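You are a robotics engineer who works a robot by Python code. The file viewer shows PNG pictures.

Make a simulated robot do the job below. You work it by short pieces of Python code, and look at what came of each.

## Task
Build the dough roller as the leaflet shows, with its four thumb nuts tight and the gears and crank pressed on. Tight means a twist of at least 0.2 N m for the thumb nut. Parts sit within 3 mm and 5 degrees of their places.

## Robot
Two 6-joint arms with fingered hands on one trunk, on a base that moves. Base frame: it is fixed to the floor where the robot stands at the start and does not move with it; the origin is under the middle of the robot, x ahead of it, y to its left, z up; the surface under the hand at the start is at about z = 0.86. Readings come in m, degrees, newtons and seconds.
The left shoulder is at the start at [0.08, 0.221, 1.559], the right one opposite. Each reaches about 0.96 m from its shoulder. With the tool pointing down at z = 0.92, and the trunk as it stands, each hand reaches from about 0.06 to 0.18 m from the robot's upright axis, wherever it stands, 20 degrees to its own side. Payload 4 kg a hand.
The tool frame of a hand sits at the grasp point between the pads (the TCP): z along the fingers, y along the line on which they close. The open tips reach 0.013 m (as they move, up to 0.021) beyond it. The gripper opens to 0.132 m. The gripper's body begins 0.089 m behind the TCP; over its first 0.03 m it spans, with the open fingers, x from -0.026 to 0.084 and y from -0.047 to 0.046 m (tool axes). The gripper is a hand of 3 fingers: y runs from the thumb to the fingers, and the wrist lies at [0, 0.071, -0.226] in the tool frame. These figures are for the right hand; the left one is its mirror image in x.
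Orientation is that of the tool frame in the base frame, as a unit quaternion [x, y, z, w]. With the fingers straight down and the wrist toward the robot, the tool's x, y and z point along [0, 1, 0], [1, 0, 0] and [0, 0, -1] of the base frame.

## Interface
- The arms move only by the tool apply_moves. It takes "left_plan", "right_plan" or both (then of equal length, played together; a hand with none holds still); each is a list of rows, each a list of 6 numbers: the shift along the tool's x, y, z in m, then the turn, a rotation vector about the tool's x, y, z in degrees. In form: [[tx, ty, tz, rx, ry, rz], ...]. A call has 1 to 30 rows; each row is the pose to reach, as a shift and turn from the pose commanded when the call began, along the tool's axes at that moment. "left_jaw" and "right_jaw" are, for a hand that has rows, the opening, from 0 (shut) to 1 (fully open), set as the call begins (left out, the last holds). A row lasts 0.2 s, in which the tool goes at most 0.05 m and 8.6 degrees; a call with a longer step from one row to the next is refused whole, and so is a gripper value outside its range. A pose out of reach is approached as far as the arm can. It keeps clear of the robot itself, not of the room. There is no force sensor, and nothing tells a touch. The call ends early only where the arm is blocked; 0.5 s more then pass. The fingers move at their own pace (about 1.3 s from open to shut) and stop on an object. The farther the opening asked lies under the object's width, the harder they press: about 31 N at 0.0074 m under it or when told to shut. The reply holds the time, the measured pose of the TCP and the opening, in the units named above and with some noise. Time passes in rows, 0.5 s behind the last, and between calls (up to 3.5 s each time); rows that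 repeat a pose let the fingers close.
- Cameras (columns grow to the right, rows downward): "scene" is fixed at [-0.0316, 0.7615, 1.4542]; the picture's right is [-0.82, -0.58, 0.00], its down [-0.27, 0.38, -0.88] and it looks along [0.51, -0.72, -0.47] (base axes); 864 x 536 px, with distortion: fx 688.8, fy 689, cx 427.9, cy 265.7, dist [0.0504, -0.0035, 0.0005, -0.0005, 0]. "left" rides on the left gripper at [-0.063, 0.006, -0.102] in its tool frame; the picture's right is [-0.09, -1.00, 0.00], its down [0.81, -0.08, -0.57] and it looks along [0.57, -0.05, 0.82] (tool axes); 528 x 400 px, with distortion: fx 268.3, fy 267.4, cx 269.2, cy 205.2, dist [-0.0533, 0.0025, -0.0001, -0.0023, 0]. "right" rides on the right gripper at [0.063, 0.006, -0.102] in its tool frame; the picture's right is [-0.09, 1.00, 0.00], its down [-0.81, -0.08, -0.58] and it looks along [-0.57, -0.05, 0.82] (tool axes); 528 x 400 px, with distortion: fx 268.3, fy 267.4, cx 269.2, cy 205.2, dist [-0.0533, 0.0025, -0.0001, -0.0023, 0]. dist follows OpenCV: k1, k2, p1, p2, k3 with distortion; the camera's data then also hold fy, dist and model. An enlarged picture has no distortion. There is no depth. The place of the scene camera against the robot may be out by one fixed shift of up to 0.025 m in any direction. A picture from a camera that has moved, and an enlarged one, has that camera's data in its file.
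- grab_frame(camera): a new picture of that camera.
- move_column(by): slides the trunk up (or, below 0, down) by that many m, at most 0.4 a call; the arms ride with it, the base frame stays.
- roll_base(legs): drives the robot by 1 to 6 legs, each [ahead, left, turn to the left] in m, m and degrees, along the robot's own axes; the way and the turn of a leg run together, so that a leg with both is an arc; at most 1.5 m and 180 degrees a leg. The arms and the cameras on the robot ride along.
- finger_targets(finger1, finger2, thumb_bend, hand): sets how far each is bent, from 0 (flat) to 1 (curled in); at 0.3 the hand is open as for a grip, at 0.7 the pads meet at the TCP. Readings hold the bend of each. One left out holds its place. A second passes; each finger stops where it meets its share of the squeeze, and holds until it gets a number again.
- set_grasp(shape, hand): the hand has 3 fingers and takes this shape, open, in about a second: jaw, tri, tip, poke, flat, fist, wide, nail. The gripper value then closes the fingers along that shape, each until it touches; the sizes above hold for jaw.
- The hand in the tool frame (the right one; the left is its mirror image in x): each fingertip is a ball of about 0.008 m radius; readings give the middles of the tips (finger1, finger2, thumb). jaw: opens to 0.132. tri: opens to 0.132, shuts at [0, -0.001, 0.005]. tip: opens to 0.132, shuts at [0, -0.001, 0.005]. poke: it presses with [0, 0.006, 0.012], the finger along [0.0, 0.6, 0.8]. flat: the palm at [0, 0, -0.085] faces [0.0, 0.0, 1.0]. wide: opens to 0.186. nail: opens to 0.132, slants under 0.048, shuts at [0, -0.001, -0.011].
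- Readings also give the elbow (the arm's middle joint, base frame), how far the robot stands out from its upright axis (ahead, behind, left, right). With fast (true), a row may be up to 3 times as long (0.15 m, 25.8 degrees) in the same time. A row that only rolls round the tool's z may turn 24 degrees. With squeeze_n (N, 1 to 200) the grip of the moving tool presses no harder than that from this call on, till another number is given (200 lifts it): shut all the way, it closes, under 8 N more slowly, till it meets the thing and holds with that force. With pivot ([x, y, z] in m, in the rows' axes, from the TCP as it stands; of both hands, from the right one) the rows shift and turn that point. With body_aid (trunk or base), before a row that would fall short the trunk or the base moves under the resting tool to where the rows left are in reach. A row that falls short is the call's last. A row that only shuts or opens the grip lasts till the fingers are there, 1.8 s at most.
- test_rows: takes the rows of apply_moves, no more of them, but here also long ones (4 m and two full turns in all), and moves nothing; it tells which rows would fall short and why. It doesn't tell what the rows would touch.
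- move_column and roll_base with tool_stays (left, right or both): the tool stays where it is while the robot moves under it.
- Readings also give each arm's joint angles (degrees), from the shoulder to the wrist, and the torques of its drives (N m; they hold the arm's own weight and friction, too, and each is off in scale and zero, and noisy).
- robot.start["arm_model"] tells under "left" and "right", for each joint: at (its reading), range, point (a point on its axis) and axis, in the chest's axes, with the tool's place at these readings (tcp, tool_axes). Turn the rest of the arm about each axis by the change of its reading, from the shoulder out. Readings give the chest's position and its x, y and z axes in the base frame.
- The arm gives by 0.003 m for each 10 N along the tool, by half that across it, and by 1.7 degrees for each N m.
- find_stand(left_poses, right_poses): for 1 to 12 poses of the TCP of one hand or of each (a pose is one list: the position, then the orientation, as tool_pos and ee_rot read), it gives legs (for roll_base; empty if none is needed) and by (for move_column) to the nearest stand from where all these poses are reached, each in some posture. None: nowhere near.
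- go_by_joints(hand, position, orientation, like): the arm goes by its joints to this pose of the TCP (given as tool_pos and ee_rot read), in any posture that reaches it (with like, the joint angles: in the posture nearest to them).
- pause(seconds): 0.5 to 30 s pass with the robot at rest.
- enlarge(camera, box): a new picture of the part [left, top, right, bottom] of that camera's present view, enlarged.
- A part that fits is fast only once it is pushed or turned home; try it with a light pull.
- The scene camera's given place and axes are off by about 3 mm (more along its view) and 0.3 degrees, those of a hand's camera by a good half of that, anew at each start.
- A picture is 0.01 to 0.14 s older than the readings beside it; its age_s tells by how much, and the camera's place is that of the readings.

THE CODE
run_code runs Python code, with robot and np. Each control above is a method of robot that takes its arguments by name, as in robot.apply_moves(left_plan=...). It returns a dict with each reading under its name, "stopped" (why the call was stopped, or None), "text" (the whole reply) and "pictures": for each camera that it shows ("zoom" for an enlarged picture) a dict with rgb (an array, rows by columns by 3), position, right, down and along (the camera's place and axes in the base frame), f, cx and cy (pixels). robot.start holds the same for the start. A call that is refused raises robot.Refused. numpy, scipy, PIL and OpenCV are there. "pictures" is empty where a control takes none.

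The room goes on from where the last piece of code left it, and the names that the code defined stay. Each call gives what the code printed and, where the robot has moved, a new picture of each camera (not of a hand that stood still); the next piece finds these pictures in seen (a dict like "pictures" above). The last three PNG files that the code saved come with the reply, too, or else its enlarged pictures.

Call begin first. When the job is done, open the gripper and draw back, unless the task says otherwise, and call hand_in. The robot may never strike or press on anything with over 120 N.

Request:
begin()

```text
The code runs in /workdir/runs/start0.
time_s: 0.0
left_tool_pos: [0.5692, 0.3991, 0.9425]
left_ee_rot: [0.706, 0.708, 0.0, 0.0]
left_finger_gap: 0.1319
left_shape: jaw
left_bend: [0.3, 0.3, 0.3]
left_fingertips: [[-0.0122, 0.0737, 0.0051], [0.0119, 0.0734, 0.0045], [0.0001, -0.0744, 0.0035]]
left_joint angles: [17.8, 37.6, 0.0, 39.4, -12.5, -115.0, -19.1]
left_joint torques: [0.2, 19.26, 1.95, 7.54, -0.4, -0.82, 0.05]
left_elbow: [0.3255, 0.2982, 1.2835]
right_tool_pos: [0.6002, -0.2203, 0.9413]
right_ee_rot: [0.708, 0.707, -0.001, 0.0]
right_finger_gap: 0.1318
right_shape: jaw
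right_bend: [0.3, 0.3, 0.3]
right_fingertips: [[0.0125, 0.074, 0.0047], [-0.012, 0.0733, 0.0053], [0.0002, -0.0743, 0.003]]
right_joint angles: [0.0, 38.8, 0.0, 37.3, 0.0, -115.9, 0.0]
right_joint torques: [0.73, 18.58, -1.36, 5.92, -0.02, -0.43, -0.16]
right_elbow: [0.3439, -0.2213, 1.2906]
trunk travel left (down, up): [-0.811, 0.029]
robot x, y, heading: [0.0003, -0.001, 0.1]
stands out: [0.726, 0.29, 0.449, 0.292]
chest position: [0.0047, 0.0008, 1.5593]
chest axes: [[1.0, 0.0, -0.0035], [0.0, 1.0, -0.0005], [0.0035, 0.0005, 1.0]]
at 0 s; pictures: scene, right, left
```

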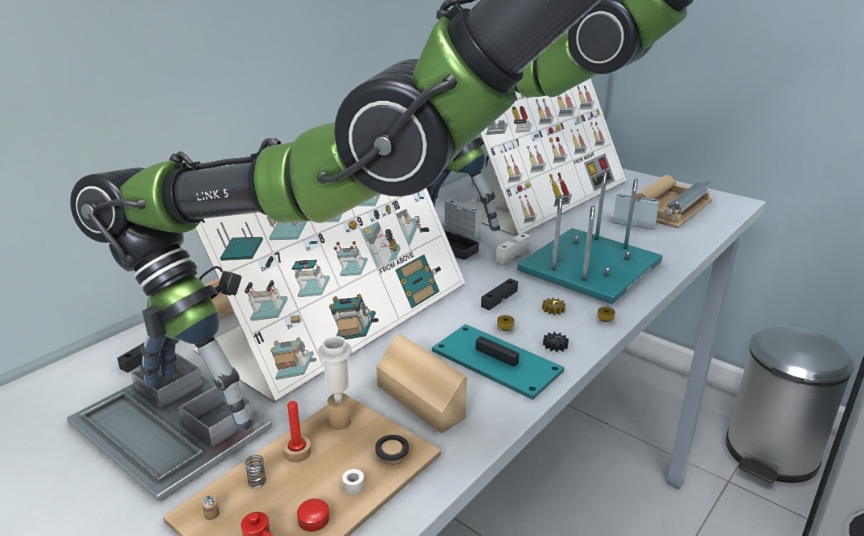

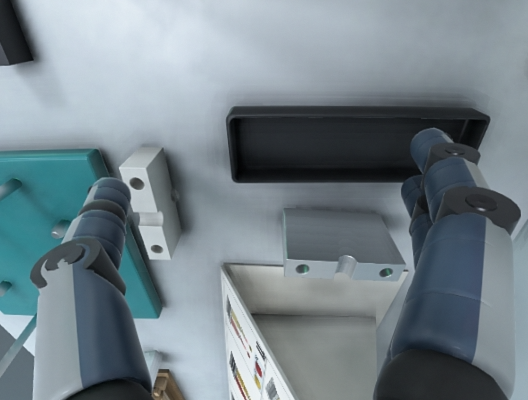

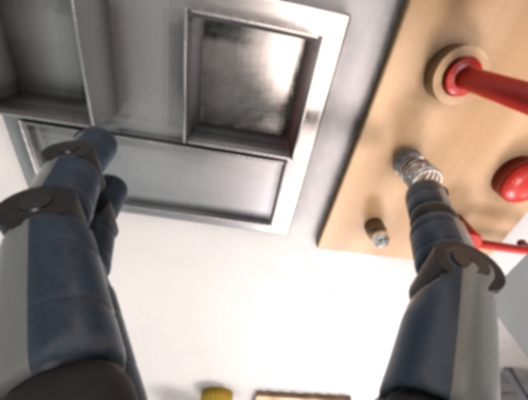

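```python
import numpy as np
from PIL import Image
print(robot.start.keys())
print(robot.start['text'] if 'text' in robot.start else '')
print(robot.start['arm_model'])
for k,v in robot.start['pictures'].items():
    print(k,{a:b for a,b in v.items() if a!='rgb'})
r=robot.enlarge(camera='scene',box=[200,180,480,400])
Image.fromarray(r['pictures']['zoom']['rgb']).save('a.png')
print(r['pictures']['zoom']['rgb'].shape)
r=robot.enlarge(camera='scene',box=[420,160,740,400])
Image.fromarray(r['pictures']['zoom']['rgb']).save('b.png')
```

```text
dict_keys(['stopped', 'text', 'time_s', 'left_tool_pos', 'left_ee_rot', 'left_finger_gap', 'left_shape', 'left_bend', 'left_fingertips', 'left_joint angles', 'left_joint torques', 'left_elbow', 'right_tool_pos', 'right_ee_rot', 'right_finger_gap', 'right_shape', 'right_bend', 'right_fingertips', 'right_joint angles', 'right_joint torques', 'right_elbow', 'trunk travel left (down, up)', 'robot x, y, heading', 'stands out', 'chest position', 'chest axes', 'pictures', 'arm_model'])
time_s: 0.0
left_tool_pos: [0.5692, 0.3991, 0.9425]
left_ee_rot: [0.706, 0.708, 0.0, 0.0]
left_finger_gap: 0.1319
left_shape: jaw
left_bend: [0.3, 0.3, 0.3]
left_fingertips: [[-0.0122, 0.0737, 0.0051], [0.0119, 0.0734, 0.0045], [0.0001, -0.0744, 0.0035]]
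left_joint angles: [17.8, 37.6, 0.0, 39.4, -12.5, -115.0, -19.1]
left_joint torques: [0.2, 19.26, 1.95, 7.54, -0.4, -0.82, 0.05]
left_elbow: [0.3255, 0.2982, 1.2835]
right_tool_pos: [0.6002, -0.2203, 0.9413]
right_ee_rot: [0.708, 0.707, -0.001, 0.0]
right_finger_gap: 0.1318
right_shape: jaw
right_bend: [0.3, 0.3, 0.3]
right_fingertips: [[0.0125, 0.074, 0.0047], [-0.012, 0.0733, 0.0053], [0.0002, -0.0743, 0.003]]
right_joint angles: [0.0, 38.8, 0.0, 37.3, 0.0, -115.9, 0.0]
right_joint torques: [0.73, 18.58, -1.36, 5.92, -0.02, -0.43, -0.16]
right_elbow: [0.3439, -0.2213, 1.2906]
trunk travel left (down, up): [-0.811, 0.029]
robot x, y, heading: [0.0003, -0.001, 0.1]
stands out: [0.726, 0.29, 0.449, 0.292]
chest position: [0.0047, 0.0008, 1.5593]
chest axes: [[1.0, 0.0, -0.0035], [0.0, 1.0, -0.0005], [0.0035, 0.0005, 1.0]]
{'left': {'at': [17.76, 37.56, 0.0, 39.43, -12.45, -114.96, -19.13], 'range': [[-107.0, 107.0], [-66.0, 124.0], [0.0, 0.0], [2.0, 147.0], [-164.0, 164.0], [-115.0, 115.0], [-172.0, 172.0]], 'point': [[0.0742, 0.22, 0.1041], [0.0746, 0.2201, 0.0005], [0.1402, 0.241, -0.0884], [0.3218, 0.2991, -0.2727], [0.4155, 0.3291, -0.334], [0.6314, 0.3982, -0.3856], [0.5868, 0.3982, -0.4395]], 'axis': [[-0.0035, -0.0005, 1.0], [0.3051, -0.9523, 0.0006], [0.0, 0.0, 0.0], [0.3051, -0.9523, 0.0006], [-0.9287, -0.2973, 0.2218], [0.2524, -0.9446, -0.2097], [0.6383, -0.0003, 0.7697]], 'slides': [False, False, False, False, False, False, False], 'tcp': [0.562, 0.3983, -0.6116], 'tool_axes': [[-0.0001, 1.0, 0.0006], [1.0, 0.0001, 0.0058], [0.0058, 0.0006, -1.0]]}, 'right': {'at': [0.0, 38.77, 0.0, 37.28, -0.01, -115.91, 0.0], 'range': [[-107.0, 107.0], [-66.0, 124.0], [0.0, 0.0], [2.0, 147.0], [-164.0, 164.0], [-115.0, 115.0], [-172.0, 172.0]], 'point': [[0.0742, -0.2216, 0.1039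], [0.0746, -0.2216, 0.0003], [0.1453, -0.2215, -0.0872], [0.3399, -0.2215, -0.2674], [0.4372, -0.2214, -0.3303], [0.6631, -0.2214, -0.3856], [0.6184, -0.2214, -0.4395]], 'axis': [[0.0035, 0.0005, -1.0], [-0.0001, -1.0, -0.0005], [0.0, 0.0, 0.0], [-0.0001, -1.0, -0.0005], [0.9713, 0.0, -0.2378], [0.0, -1.0, -0.0004], [-0.6383, 0.0003, -0.7698]], 'slides': [False, False, False, False, False, False, False], 'tcp': [0.5937, -0.2213, -0.6116], 'tool_axes': [[0.0, 1.0, 0.0004], [1.0, 0.0, 0.0058], [0.0058, 0.0004, -1.0]]}}
scene {'position': array([-0.0316,  0.7615,  1.4542]), 'right': array([-0.8162, -0.5778,  0.    ]), 'down': array([-0.27  ,  0.3814, -0.8841]), 'along': array([ 0.5108, -0.7216, -0.4673]), 'f': 688.8, 'cx': 427.9, 'cy': 265.7, 'fy': 689.0, 'dist': array([ 0.0504, -0.0035,  0.0005, -0.0005,  0.    ]), 'model': 'radial', 'age_s': 0.098}
right {'position': array([ 0.6061, -0.1586,  1.0458]), 'right': array([ 0.9957, -0.0924, -0.0017]), 'down': array([-0.0745, -0.8133,  0.577 ]), 'along': array([-0.0546, -0.5744, -0.8168]), 'f': 268.3, 'cx': 269.2, 'cy': 205.2, 'fy': 267.4, 'dist': array([-0.0533,  0.0025, -0.0001, -0.0023,  0.    ]), 'model': 'radial', 'age_s': 0.027}
left {'position': array([0.5746, 0.3347, 1.0453]), 'right': array([-0.9957, -0.0928,  0.0024]), 'down': array([-0.0746,  0.8148,  0.575 ]), 'along': array([-0.0554,  0.5724, -0.8181]), 'f': 268.3, 'cx': 269.2, 'cy': 205.2, 'fy': 267.4, 'dist': array([-0.0533,  0.0025, -0.0001, -0.0023,  0.    ]), 'model': 'radial', 'age_s': 0.033}
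(538, 864, 3)
at 0 s; pictures: a.png, b.png
```

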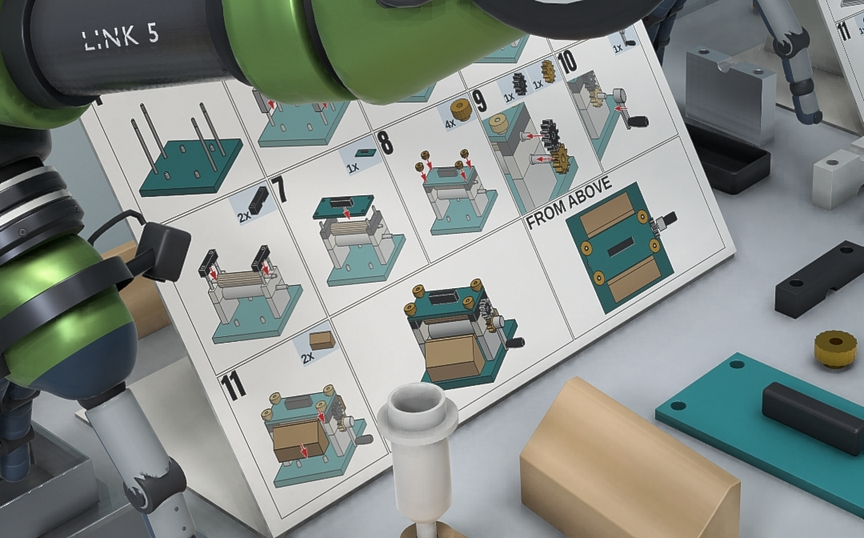

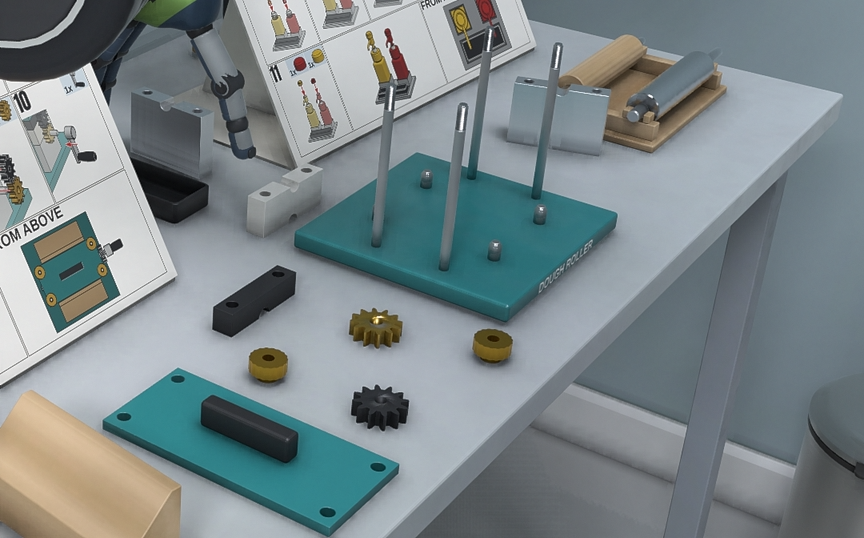

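```python
import cv2, json
from scipy.spatial.transform import Rotation as Rot, Slerp
np.set_printoptions(precision=4,suppress=True,linewidth=160)
S={'last':robot.start}
def upd(r):
    if 'left_tool_pos' in r: S['last']=r
    return r
def pose(h):
    r=S['last']; return np.array(r[h+'_tool_pos'],float), Rot.from_quat(r[h+'_ee_rot'])
def st(h=None):
    r=S['last']
    for hh in ([h] if h else ['left','right']):
        p,R=pose(hh)
        print(hh,'p',p,'x',R.as_matrix()[:,0].round(3),'y',R.as_matrix()[:,1].round(3),'z',R.as_matrix()[:,2].round(3),'gap',r[hh+'_finger_gap'],'q',r[hh+'_joint angles'])
    print('t',r['time_s'],'stopped',r.get('stopped'),'base',r['robot x, y, heading'],'chest',r['chest position'])
def rows_to(p0,R0,p1,R1,step=0.04,astep=8.0,n=None):
    d=R0.inv().apply(np.array(p1)-p0); rv=(R0.inv()*R1).as_rotvec(degrees=True)
    if n is None: n=int(max(1,np.ceil(np.linalg.norm(d)/step),np.ceil(np.linalg.norm(rv)/astep)))
    return [list(map(float,np.r_[d*(i+1)/n,rv*(i+1)/n])) for i in range(n)]
r=upd(robot.apply_moves(left_plan=[[0,0,-0.04*(i+1),0,0,0] for i in range(5)],right_plan=[[0,0,-0.04*(i+1),0,0,0] for i in range(5)]))
print(r['text'])
```

```text
time_s: 0.7
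left_tool_pos: [0.5689, 0.3983, 0.9459]
left_ee_rot: [0.706, 0.708, 0.0, 0.0]
left_finger_gap: 0.1319
left_shape: jaw
left_bend: [0.3, 0.3, 0.3]
left_fingertips: [[-0.0122, 0.0737, 0.0051], [0.0119, 0.0734, 0.0045], [0.0001, -0.0744, 0.0035]]
left_joint angles: [17.7, 37.5, 0.0, 40.2, -12.5, -115.7, -19.3]
left_joint torques: [0.34, 18.73, 1.95, 7.82, -0.41, -0.9, 0.02]
left_elbow: [0.3255, 0.2982, 1.2835]
left hand out of reach, approached as far as the arm can: row 1 (row 1: joint 5 at its end (1 is at the shoulder); short by 0.036 m and 0.0 degrees)
right_tool_pos: [0.5996, -0.2215, 0.9428]
right_ee_rot: [0.708, 0.707, -0.001, 0.001]
right_finger_gap: 0.1318
right_shape: jaw
right_bend: [0.3, 0.3, 0.3]
right_fingertips: [[0.0125, 0.074, 0.0047], [-0.012, 0.0733, 0.0053], [0.0002, -0.0743, 0.003]]
right_joint angles: [0.0, 39.1, 0.0, 36.9, 0.0, -115.8, 0.0]
right_joint torques: [0.87, 18.17, -1.11, 6.57, -0.01, -0.45, -0.21]
right_elbow: [0.3446, -0.2208, 1.2924]
right hand out of reach, approached as far as the arm can: row 1 (row 1: joint 5 at its end (1 is at the shoulder); short by 0.04 m and 0.0 degrees)
left joints allow a turn about the tool's z of: [150.0, 0.0]
right joints allow a turn about the tool's z of: [170.0, -170.0]
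trunk travel left (down, up): [-0.811, 0.029]
robot x, y, heading: [0.0003, -0.001, 0.1]
stands out: [0.727, 0.29, 0.449, 0.292]
chest position: [0.0048, 0.0008, 1.5593]
chest axes: [[1.0, 0.0, -0.0035], [0.0, 1.0, -0.0005], [0.0035, 0.0005, 1.0]]
at 1 s; pictures: scene, left
```

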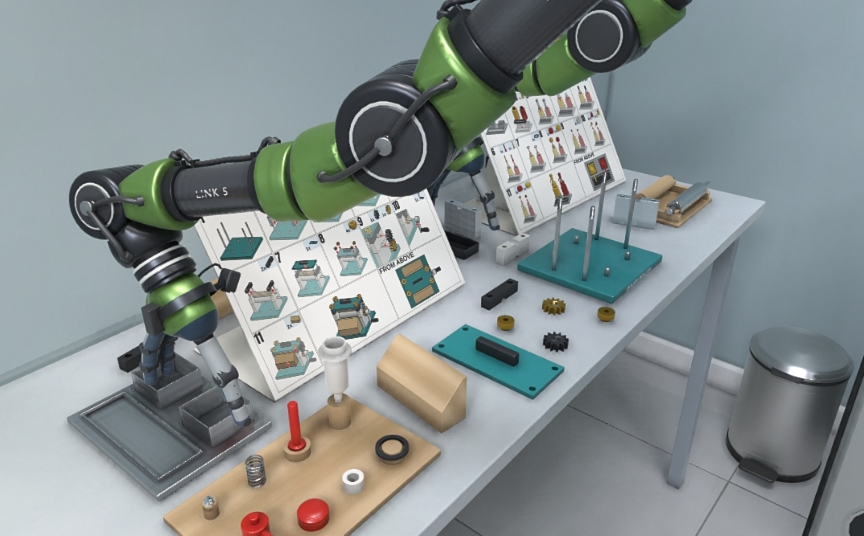

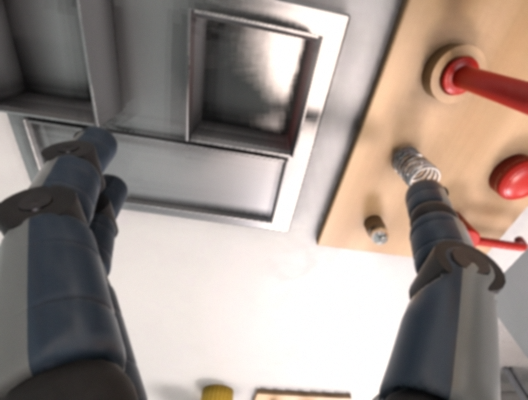

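```python
from scipy.optimize import least_squares
AM=robot.start['arm_model']
IDX=[0,1,3,4,5,6]
def fk_chest(h,q,full=False):
    m=AM[h]; T=np.eye(4); pts=[]
    for i in range(7):
        if i==2: continue
        a=np.array(m['axis'][i]); a=a/np.linalg.norm(a); p=np.array(m['point'][i])
        pts.append(T[:3,:3]@p+T[:3,3])
        R=Rot.from_rotvec(a*np.radians(q[i]-m['at'][i])).as_matrix()
        M=np.eye(4); M[:3,:3]=R; M[:3,3]=p-R@p
        T=T@M
    A=np.array(m['tool_axes']).T
    u,_,vt=np.linalg.svd(A); A=u@vt
    P=T[:3,:3]@np.array(m['tcp'])+T[:3,3]; R=T[:3,:3]@A
    return (P,R,pts) if full else (P,R)
def chest(r=None):
    r=r or S['last']; C=np.array(r['chest axes']).T
    u,_,vt=np.linalg.svd(C); return np.array(r['chest position']),u@vt
def fk(h,q,ch=None,full=False):
    c,C=ch or chest(); P,R,pts=fk_chest(h,q,True)
    if full: return C@P+c,C@R,[C@p+c for p in pts]
    return C@P+c,C@R
for h in ['left','right']:
    q=S['last'][h+'_joint angles']; print(fk(h,q),pose(h)[0])
def ik1(h,p,R,q0,ch=None):
    ch=ch or chest()
    Rm=R.as_matrix() if isinstance(R,Rot) else R
    rng=np.array(AM[h]['range'])[IDX]
    def f(x):
        q=np.zeros(7); q[IDX]=x; P,Q=fk(h,q,ch)
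        return np.r_[(P-p)*1000,Rot.from_matrix(Q.T@Rm).as_rotvec(degrees=True)*3]
    x0=np.clip(np.array(q0,float)[IDX],rng[:,0]+.01,rng[:,1]-.01)
    s=least_squares(f,x0,bounds=(rng[:,0],rng[:,1]),max_nfev=60,xtol=1e-5,ftol=1e-5)
    q=np.zeros(7); q[IDX]=s.x
    return q,np.linalg.norm(s.fun)
def Rdown(yaw):
    # yaw = heading of tool y in base (deg), z down
    y=np.array([np.cos(np.radians(yaw)),np.sin(np.radians(yaw)),0]); z=np.array([0,0,-1.]); x=np.cross(y,z)
    return Rot.from_matrix(np.c_[x,y,z])
import time
t=time.time()
for yaw in [0,45,90,135,180,-135,-90,-45]:
    for p in [(0.45,-0.25,0.92),(0.45,-0.25,1.1),(0.3,-0.25,1.0)]:
        q,e=ik1('right',np.array(p),Rdown(yaw),[0,38,0,37,0,-80,yaw])
        print(yaw,p,q.round(0),round(e,1))
print(time.time()-t)
```

```text
(array([0.5657, 0.3985, 0.9493]), array([[ 0.0007,  1.    ,  0.0016],
       [ 1.    , -0.0007, -0.0005],
       [-0.0005,  0.0016, -1.    ]])) [0.5689 0.3983 0.9459]
(array([ 0.598 , -0.2208,  0.9469]), array([[ 0.    ,  1.    ,  0.0033],
       [ 1.    , -0.    ,  0.0001],
       [ 0.0001,  0.0033, -1.    ]])) [ 0.5996 -0.2215  0.9428]
0 (0.45, -0.25, 0.92) [   4.   41.    0.   17.   -3. -115.   -4.] 69.5
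0 (0.45, -0.25, 1.1) [   5.   57.    0.    2.   -3. -115.   -8.] 166.7
0 (0.3, -0.25, 1.0) [   7.   41.    0.    2.   -4. -115.   -9.] 178.3
45 (0.45, -0.25, 0.92) [  -3.    5.    0.   83.  -29. -115.  -50.] 7.7
45 (0.45, -0.25, 1.1) [   0.   59.    0.    2.  -28. -115.  -57.] 154.1
45 (0.3, -0.25, 1.0) [  -0.  -24.    0.  124.  -29. -115.  -56.] 36.6
90 (0.45, -0.25, 0.92) [ -6.  -1.   0.  91. -40. -94. -85.] 0.0
90 (0.45, -0.25, 1.1) [  -7.   59.    0.    2.  -43. -113.  -82.] 166.7
90 (0.3, -0.25, 1.0) [ -11.  -24.    0.  124.  -41. -105.  -89.] 0.0
135 (0.45, -0.25, 0.92) [ 22. -18.   0. 101.  26. -35. 172.] 102.8
135 (0.45, -0.25, 1.1) [ 23. -20.   0. 131.  21. -61. 172.] 124.2
135 (0.3, -0.25, 1.0) [ 36. -43.   0. 131.  22. -44. 172.] 74.6
180 (0.45, -0.25, 0.92) [  6. -12.   0. 102.   5. -50. 172.] 1.1
180 (0.45, -0.25, 1.1) [  7.  -8.   0. 128.   6. -81. 172.] 8.0
180 (0.3, -0.25, 1.0) [ 11. -36.   0. 131.   9. -56. 167.] 0.0
-135 (0.45, -0.25, 0.92) [ -15.  -20.    0.  100.  -31.  -30. -172.] 121.0
-135 (0.45, -0.25, 1.1) [ -19.  -25.    0.  131.  -27.  -53. -172.] 144.9
-135 (0.3, -0.25, 1.0) [ -30.  -47.    0.  130.  -28.  -39. -172.] 97.8
-90 (0.45, -0.25, 0.92) [ 15.   1.   0.  89.  39. -99.  78.] 0.0
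-90 (0.45, -0.25, 1.1) [  15.   59.    0.    2.   41. -115.   77.] 160.8
-90 (0.3, -0.25, 1.0) [  24.  -21.    0.  123.   40. -114.   78.] 0.0
-45 (0.45, -0.25, 0.92) [  10.    5.    0.   83.   25. -115.   42.] 18.8
-45 (0.45, -0.25, 1.1) [   7.   59.    0.    2.   24. -115.   50.] 156.2
-45 (0.3, -0.25, 1.0) [  13.   42.    0.    2.   20. -115.   35.] 177.7
1.0597467422485352
at 1 s; pictures: none, as the robot has not moved
```

```python
def K(c): return np.array([[c['f'],0,c['cx']],[0,c.get('fy',c['f']),c['cy']],[0,0,1.]])
def D(c): return np.array(c['dist'],float) if 'dist' in c and c['dist'] is not None else np.zeros(5)
def CR(c):
    M=np.c_[c['right'],c['down'],c['along']]; u,_,vt=np.linalg.svd(M); return u@vt
def ray(c,uv):
    n=cv2.undistortPoints(np.array([[uv]],float),K(c),D(c))[0,0]
    d=CR(c)@np.r_[n,1.]; return np.array(c['position'],float),d/np.linalg.norm(d)
def onz(c,uv,z=0.86):
    o,d=ray(c,uv); return o+d*(z-o[2])/d[2]
def proj(c,P):
    P=np.atleast_2d(np.array(P,float)); X=(P-c['position'])@CR(c)
    return cv2.projectPoints(X,np.zeros(3),np.zeros(3),K(c),D(c))[0][:,0]
def tri(obs):
    A=np.zeros((3,3)); b=np.zeros(3); rs=[]
    for c,uv in obs:
        o,d=ray(c,uv); M=np.eye(3)-np.outer(d,d); A+=M; b+=M@o; rs.append((o,M))
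    P=np.linalg.solve(A,b); return P,[round(float(np.linalg.norm(M@(P-o))*1000),1) for o,M in rs]
sc=robot.start['pictures']['scene']
for n,uv in dict(leaf_bl=(275,400),leaf_br=(465,283),leaf2_bl=(518,235),leaf2_br=(626,180),base_a=(517,270),base_b=(613,303),base_c=(662,263),gearg=(553,308),gearb=(555,344),nut1=(505,326),nut2=(606,317),top=(498,360),wedge=(430,410),blk=(499,300),wblk=(512,255),side1=(462,238),side2=(635,225),tray=(680,210),tcorner=(765,203),tedge=(420,535)).items():
    print(n,onz(sc,uv))
```

```text
leaf_bl [0.5626 0.2778 0.86  ]
leaf_br [ 0.5269 -0.1406  0.86  ]
leaf2_bl [ 0.5462 -0.3689  0.86  ]
leaf2_br [ 0.4841 -0.7902  0.86  ]
base_a [ 0.4757 -0.2363  0.86  ]
base_b [ 0.2888 -0.226   0.86  ]
base_c [ 0.2707 -0.4152  0.86  ]
gearg [ 0.363  -0.1535  0.86  ]
gearb [ 0.3138 -0.0601  0.86  ]
nut1 [ 0.4004 -0.06    0.86  ]
nut2 [ 0.2811 -0.1777  0.86  ]
top [0.3634 0.0258 0.86  ]
wedge [0.3802 0.1749 0.86  ]
blk [ 0.4486 -0.1244  0.86  ]
wblk [ 0.5126 -0.284   0.86  ]
side1 [ 0.6307 -0.2921  0.86  ]
side2 [ 0.3724 -0.5507  0.86  ]
tray [ 0.3218 -0.6818  0.86  ]
tcorner [ 0.1832 -0.8259  0.86  ]
tedge [0.2731 0.3455 0.86  ]
at 1 s; pictures: none, as the robot has not moved
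```

```python
def chk(h,path,q0=None,ch=None,verbose=True,ds=0.03,da=8):
    """path: list of (p,R). continuous IK from the present pose"""
    q=np.array(q0 if q0 is not None else S['last'][h+'_joint angles'],float)
    P,Q=fk(h,q,ch); p0,R0=P,Rot.from_matrix(Q); worst=0; 
    rng=np.array(AM[h]['range'])[IDX]
    for p1,R1 in path:
        p1=np.array(p1,float); rv=(R0.inv()*R1).as_rotvec()
        n=int(max(1,np.ceil(np.linalg.norm(p1-p0)/ds),np.ceil(np.degrees(np.linalg.norm(rv))/da)))
        w=0; mg=999
        for i in range(1,n+1):
            q,e=ik1(h,p0+(p1-p0)*i/n,R0*Rot.from_rotvec(rv*i/n),q,ch); w=max(w,e)
            mg=min(mg,np.min(np.minimum(q[IDX]-rng[:,0],rng[:,1]-q[IDX])))
        if verbose: print('  ',p1.round(3),'q',q.round(0),'err',round(w,1),'margin',round(mg,0))
        p0,R0=p1,R1; worst=max(worst,w)
    return worst,q
def Ry(a): return Rot.from_euler('y',a,degrees=True)
def Rx(a): return Rot.from_euler('x',a,degrees=True)
def Rz(a): return Rot.from_euler('z',a,degrees=True)
chk('left',[((0.58,0.40,1.0),Ry(-15)*Rdown(0)),((0.6,0.42,1.15),Ry(-45)*Rdown(0))])
chk('right',[((0.61,-0.22,1.0),Ry(-15)*Rdown(0)),((0.62,-0.22,1.15),Ry(-45)*Rdown(0))])
for n,uv in dict(leaf_tr=(428,190),leaf2_tr=(590,78)).items():
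    for z in [1.0,1.05,1.1]: print(n,onz(sc,uv,z))
```

```text
[0.58 0.4  1.  ] q [  20.   24.    0.   72.   -9. -115.  -23.] err 16.0 margin 0.0
   [0.6  0.42 1.15] q [  26.   16.    0.  105.    3. -115.  -25.] err 17.2 margin 0.0
   [ 0.61 -0.22  1.  ] q [  -0.   23.    0.   73.    0. -115.    0.] err 21.8 margin 0.0
   [ 0.62 -0.22  1.15] q [  -0.   12.    0.  111.   -0. -115.    0.] err 22.7 margin 0.0
leaf_tr [ 0.6313 -0.1753  1.    ]
leaf_tr [ 0.5584 -0.0722  1.05  ]
leaf_tr [0.4854 0.0309 1.1   ]
leaf2_tr [ 0.7519 -1.1528  1.    ]
leaf2_tr [ 0.6656 -0.9421  1.05  ]
leaf2_tr [ 0.5794 -0.7314  1.1   ]
at 1 s; pictures: none, as the robot has not moved
```

```python
CMD={}
def cmd(h): return CMD.get(h) or pose(h)
def short(r):
    return [l for l in r['text'].split('\n') if ('reach' in l or 'block' in l or 'stop' in l or 'short' in l or 'touch' in l or 'back' in l)]
def plan_rows(h,path,step=0.04,astep=8.0):
    p0,R0=cmd(h); pa,Ra=p0,R0; rows=[]
    for p1,R1 in path:
        p1=np.array(p1,float); rv=(Ra.inv()*R1).as_rotvec()
        n=int(max(1,np.ceil(np.linalg.norm(p1-pa)/step-1e-6),np.ceil(np.degrees(np.linalg.norm(rv))/astep-1e-6)))
        for i in range(1,n+1): rows.append((pa+(p1-pa)*i/n,Ra*Rot.from_rotvec(rv*i/n)))
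        pa,Ra=p1,R1
    return rows
def rel(h,poses):
    p0,R0=cmd(h)
    return [list(map(float,np.r_[R0.inv().apply(p-p0),(R0.inv()*R).as_rotvec(degrees=True)])) for p,R in poses]
def go(h,path,jaw=None,step=0.04,astep=8.0,hold=0,quiet=False,**kw):
    if isinstance(path,tuple): path=[path]
    poses=plan_rows(h,path,step,astep); poses+= [poses[-1]]*hold
    while poses:
        R0=cmd(h)[1]; n=0
        while n<min(30,len(poses)) and (R0.inv()*poses[n][1]).magnitude()<np.radians(150): n+=1
        ch,poses=poses[:n],poses[n:]
        a={h+'_plan':rel(h,ch)}
        if jaw is not None: a[h+'_jaw']=float(jaw)
        r=upd(robot.apply_moves(**a,**kw)); S['pics']=r['pictures']
        s=short(r)
        if s or r['stopped']:
            print('!!',s,r['stopped']); CMD.pop(h,None); st(h); return False
        CMD[h]=ch[-1]
    p,R=pose(h)
    if not quiet: print(h,'at',p,'err mm',((p-CMD[h][0])*1000).round(1),'deg',(R*CMD[h][1].inv()).as_rotvec(degrees=True).round(1),'gap',r[h+'_finger_gap'],'q',r[h+'_joint angles'])
    return True
PL=[((0.575,0.40,0.975),Ry(-15)*Rdown(0)),((0.59,0.41,1.05),Ry(-35)*Rdown(0)),((0.62,0.42,1.17),Ry(-60)*Rdown(0))]
PR=[((0.605,-0.225,0.97),Ry(-15)*Rdown(0)),((0.61,-0.24,1.05),Ry(-35)*Rdown(0)),((0.62,-0.25,1.17),Ry(-60)*Rdown(0))]
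e1,_=chk('left',PL); e2,_=chk('right',PR)
if max(e1,e2)<12:
    go('left',PL); go('right',PR)
```

```text
[0.575 0.4   0.975] q [  20.   25.    0.   67.   -9. -115.  -22.] err 7.7 margin 0.0
   [0.59 0.41 1.05] q [  23.   16.    0.   91.   -2. -112.  -24.] err 1.0 margin 0.0
   [0.62 0.42 1.17] q [  28.   12.    0.  109.    9. -103.  -24.] err 0.0 margin 4.0
   [ 0.605 -0.225  0.97 ] q [   0.   24.    0.   67.   -0. -115.   -1.] err 10.5 margin 0.0
   [ 0.61 -0.24  1.05] q [   2.   13.    0.   95.   -0. -113.   -2.] err 5.1 margin 0.0
   [ 0.62 -0.25  1.17] q [   4.    6.    0.  117.    2. -103.   -4.] err 0.0 margin 3.0
!! ['left hand out of reach, approached as far as the arm can: row 1 (row 1: joint 5 at its end (1 is at the shoulder); short by 0.015 m and 7.0 degrees)'] None
left p [0.5695 0.3999 0.9466] x [-0.     1.     0.004] y [ 1.    -0.     0.001] z [ 0.001  0.004 -1.   ] gap 0.1319 q [17.8, 37.0, 0.0, 41.2, -12.7, -115.8, -19.3]
t 1.3 stopped None base [0.0003, -0.001, 0.1] chest [0.0047, 0.0008, 1.5593]
!! ['right hand out of reach, approached as far as the arm can: row 1 (row 1: joint 5 at its end (1 is at the shoulder); short by 0.013 m and 7.0 degrees)'] None
right p [ 0.6009 -0.2211  0.9426] x [-0.     1.     0.004] y [ 1.    -0.     0.004] z [ 0.004  0.004 -1.   ] gap 0.1318 q [0.1, 38.9, 0.0, 37.1, 0.1, -115.6, -0.2]
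t 1.9 stopped None base [0.0003, -0.001, 0.1] chest [0.0047, 0.0008, 1.5593]
at 2 s; pictures: scene
```

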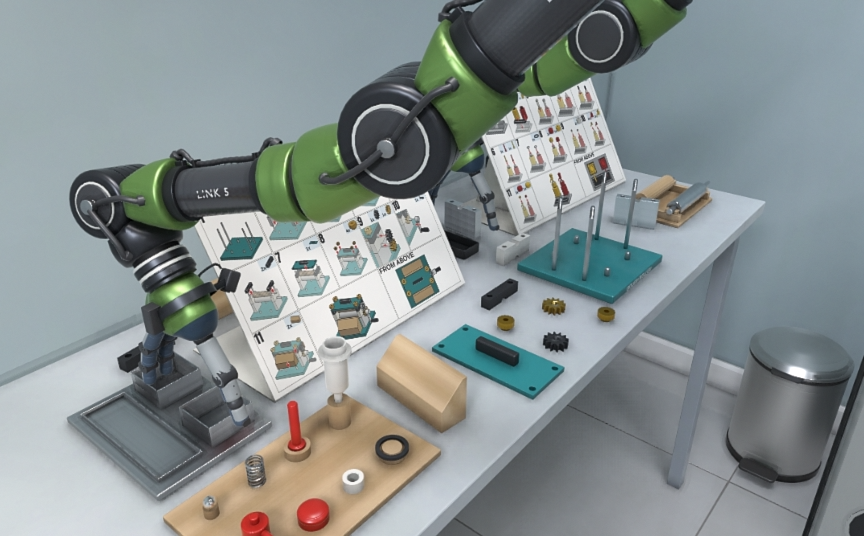

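```python
def jpath(h,q1,n):
    q0=np.array(S['last'][h+'_joint angles']); P0,Q0=fk(h,q0); p,R=pose(h); out=[]
    for i in range(1,n+1):
        P,Q=fk(h,q0+(np.array(q1)-q0)*i/n); out.append((P+(p-P0),Rot.from_matrix(Q)))
    return out
for h,q1 in [('left',[26,18,0,100,5,-100,-24]),('right',[3,16,0,102,2,-100,-3])]:
    for p,R in jpath(h,q1,10): print(h,p,R.as_matrix()[:,2].round(2))
```

```text
left [0.5876 0.4054 0.9552] [ 0.11  0.   -0.99]
left [0.6043 0.411  0.9671] [ 0.21 -0.   -0.98]
left [0.6194 0.4165 0.982 ] [ 0.31  0.   -0.95]
left [0.6327 0.4218 0.9998] [ 0.4   0.   -0.92]
left [0.6439 0.4267 1.0204] [ 0.49  0.01 -0.87]
left [0.6527 0.431  1.0438] [ 0.58  0.02 -0.82]
left [0.6591 0.4347 1.0696] [ 0.66  0.02 -0.75]
left [0.6629 0.4374 1.0977] [ 0.73  0.03 -0.68]
left [0.6638 0.439  1.1278] [ 0.79  0.04 -0.61]
left [0.6618 0.4395 1.1597] [ 0.85  0.04 -0.52]
right [ 0.6209 -0.2226  0.9504] [ 0.11  0.01 -0.99]
right [ 0.6392 -0.2244  0.9615] [ 0.21  0.01 -0.98]
right [ 0.6555 -0.2262  0.9758] [ 0.3   0.02 -0.95]
right [ 0.6696 -0.2282  0.9932] [ 0.4   0.02 -0.92]
right [ 0.6812 -0.2303  1.0137] [ 0.49  0.02 -0.87]
right [ 0.6902 -0.2324  1.0369] [ 0.57  0.02 -0.82]
right [ 0.6963 -0.2345  1.0628] [ 0.65  0.02 -0.76]
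right [ 0.6993 -0.2365  1.0911] [ 0.73  0.02 -0.69]
right [ 0.699  -0.2385  1.1216] [ 0.79  0.02 -0.61]
right [ 0.6954 -0.2403  1.154 ] [ 0.85  0.02 -0.53]
at 2 s; pictures: none, as the robot has not moved
```

```python
for h,q1 in [('left',[27,10,0,112,6,-102,-24]),('right',[4,9,0,114,2,-102,-3])]:
    P=jpath(h,q1,12)
    print([tuple(p.round(3)) for p,R in P[::2]])
    CMD.pop(h,None)
    go(h,P)
```

```text
[(np.float64(0.582), np.float64(0.404), np.float64(0.952)), (np.float64(0.604), np.float64(0.413), np.float64(0.972)), (np.float64(0.62), np.float64(0.42), np.float64(1.002)), (np.float64(0.628), np.float64(0.425), np.float64(1.04)), (np.float64(0.628), np.float64(0.427), np.float64(1.087)), (np.float64(0.62), np.float64(0.424), np.float64(1.141))]
left at [0.6114 0.4216 1.1711] err mm [-0.5  0.1  1.2] deg [-0.4 -0.4  0. ] gap 0.1319 q [27.2, 9.6, 0.0, 112.3, 6.6, -101.6, -23.9]
[(np.float64(0.616), np.float64(-0.222), np.float64(0.949)), (np.float64(0.643), np.float64(-0.226), np.float64(0.969)), (np.float64(0.661), np.float64(-0.231), np.float64(1.0)), (np.float64(0.67), np.float64(-0.236), np.float64(1.04)), (np.float64(0.669), np.float64(-0.241), np.float64(1.089)), (np.float64(0.658), np.float64(-0.245), np.float64(1.145))]
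right at [ 0.644  -0.2448  1.1795] err mm [-3.8  1.5  3.7] deg [-0.4 -0.3  0.1] gap 0.1318 q [3.8, 8.3, 0.0, 115.2, 1.7, -102.0, -3.0]
at 9 s; pictures: scene, right, left
```

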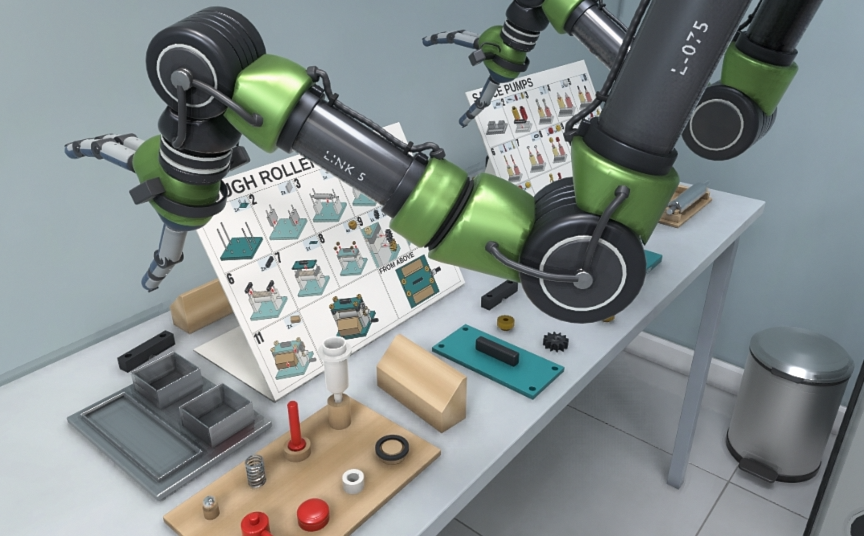

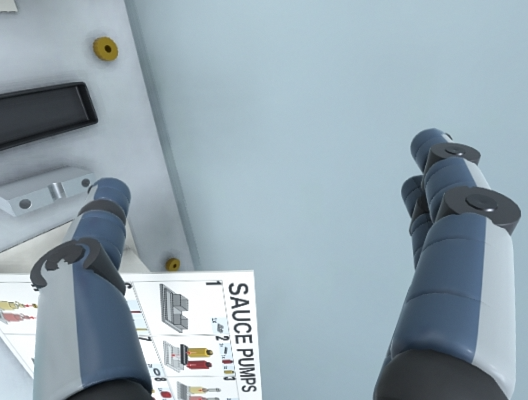

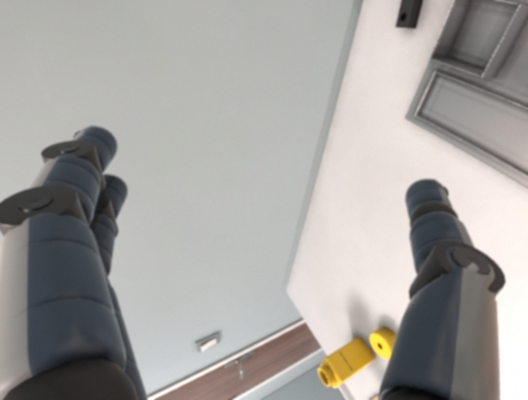

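```python
P=jpath('left',[27,30,0,125,6,-102,-24],8)
print(P[-1][0], max(p[0] for p,R in P))
go('left',P)
```

```text
[0.661  0.4483 1.4822] 0.662853289622045
left at [0.658  0.4526 1.4837] err mm [-3.   4.3  1.5] deg [-0.1 -0.1 -0.2] gap 0.1319 q [28.0, 29.8, 0.0, 125.5, 7.1, -102.1, -24.3]
at 12 s; pictures: scene, left
```

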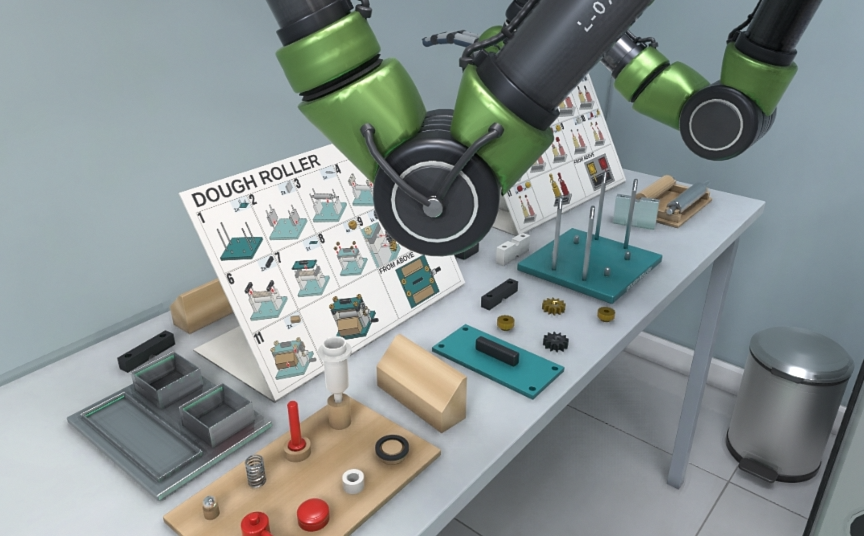

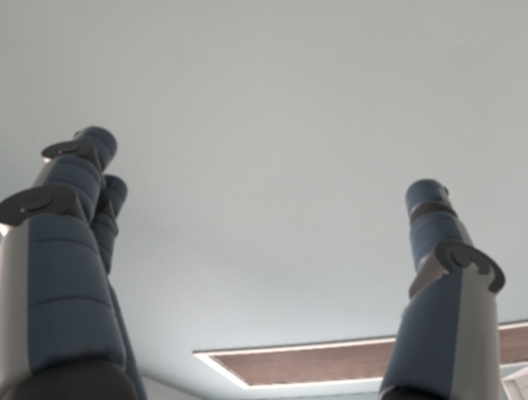

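```python
P=jpath('left',[27,68,0,115,6,-102,-24],8)
print(P[-1][0], max(p[0] for p,R in P))
go('left',P)
def zoom(cam,box,name=None):
    r=robot.enlarge(camera=cam,box=[int(b) for b in box]); c=r['pictures']['zoom']
    if name: Image.fromarray(c['rgb']).save(name)
    return c
zoom('scene',[190,170,334,270],'a.png');zoom('scene',[290,140,434,240],'b.png');zoom('scene',[330,190,474,290],'c.png');
```

```text
[0.6506 0.4423 1.8429] 0.677884237222917
left at [0.6419 0.4457 1.843 ] err mm [-8.7  3.4  0.1] deg [-0.1 -0.1 -0.2] gap 0.1319 q [28.3, 67.8, 0.0, 116.1, 7.6, -102.6, -23.5]
at 16 s; pictures: scene, left, a.png, b.png, c.png
```

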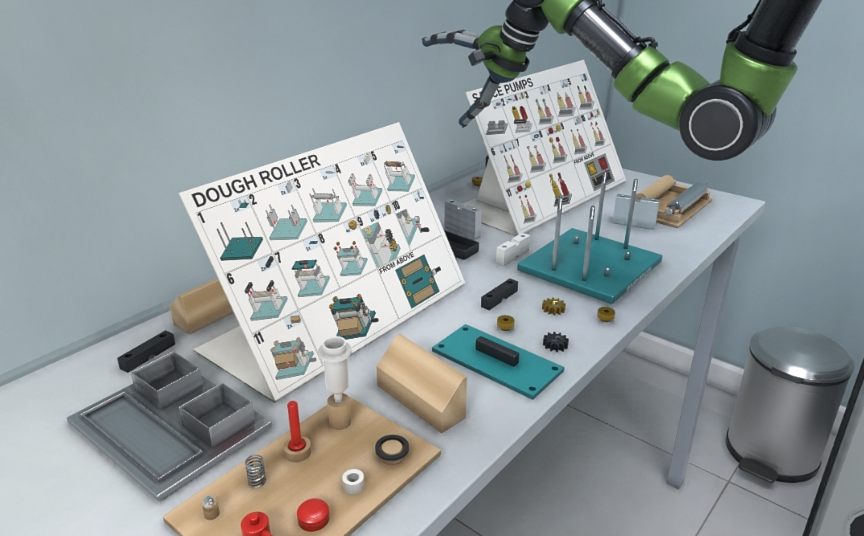

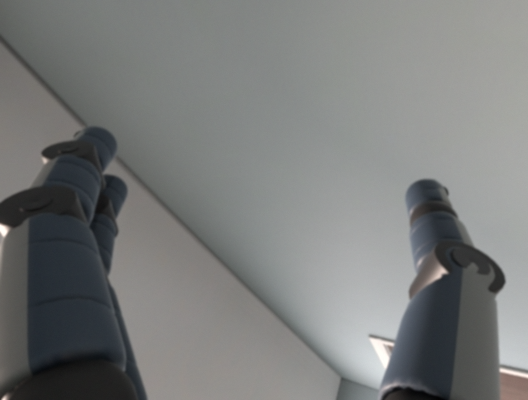

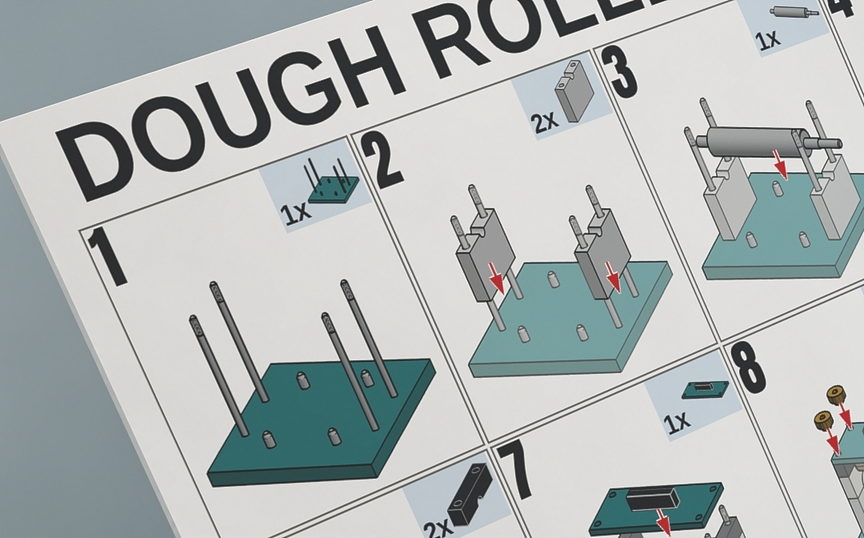

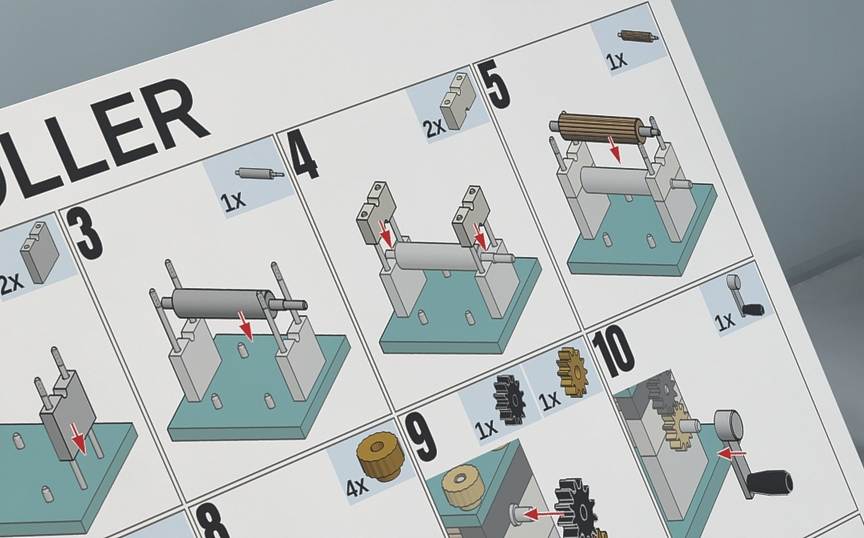

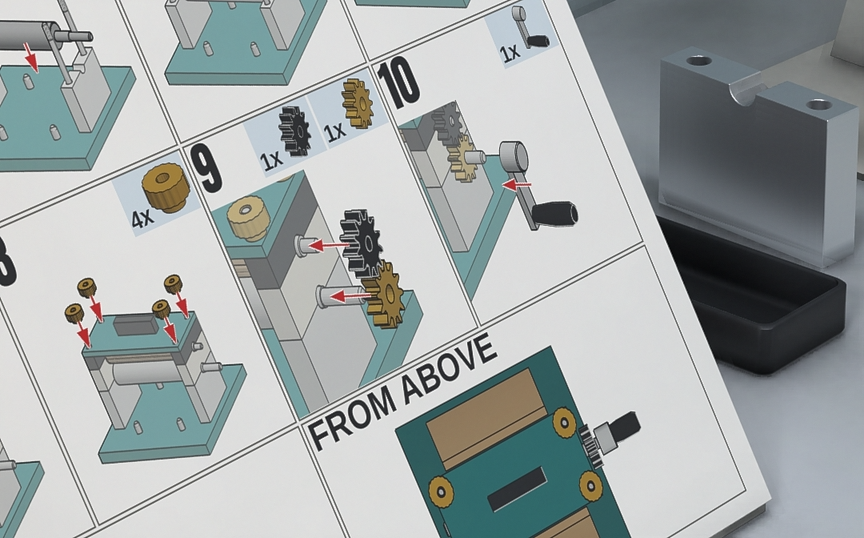

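```python
sc=robot.grab_frame(camera='scene')['pictures']['scene']
def nrm(c,uv): return cv2.undistortPoints(np.array(uv,float).reshape(-1,1,2),K(c),D(c))[:,0]
corn=[(179,193),(399,122),(466,283),(274,401)]
W,H=2000,1500
Hn=cv2.getPerspectiveTransform(np.float32([(0,0),(W,0),(W,H),(0,H)]),np.float32(nrm(sc,corn)))
out=np.zeros((H,W,3),np.uint8)
for x0 in [170,270,340]:
    for y0 in [115,185,255,320]:
        c=zoom('scene',[x0,y0,x0+144,y0+89])
        M=K(c)@CR(c).T@CR(sc)@Hn
        w=cv2.warpPerspective(c['rgb'],M,(W,H),flags=cv2.INTER_CUBIC|cv2.WARP_INVERSE_MAP)
        m=cv2.warpPerspective(np.full(c['rgb'].shape[:2],255,np.uint8),M,(W,H),flags=cv2.INTER_NEAREST|cv2.WARP_INVERSE_MAP)
        m=cv2.erode(m,np.ones((7,7),np.uint8))>0
        out[m]=w[m]
Image.fromarray(out).save('leaf.png')
Image.fromarray(out[150:1050,:1200]).save('a.png');Image.fromarray(out[150:1050,800:]).save('b.png');Image.fromarray(out[1000:,:]).save('c.png')
print({k:v for k,v in c.items() if k!='rgb'})
```

```text
{'position': array([-0.0316,  0.7615,  1.4542]), 'right': array([-0.8162, -0.5778,  0.    ]), 'down': array([-0.27  ,  0.3814, -0.8841]), 'along': array([ 0.5108, -0.7216, -0.4673]), 'f': 4135.5, 'cx': 527.2, 'cy': -323.2, 'age_s': 0.064}
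at 16 s; pictures: a.png, b.png, c.png
```

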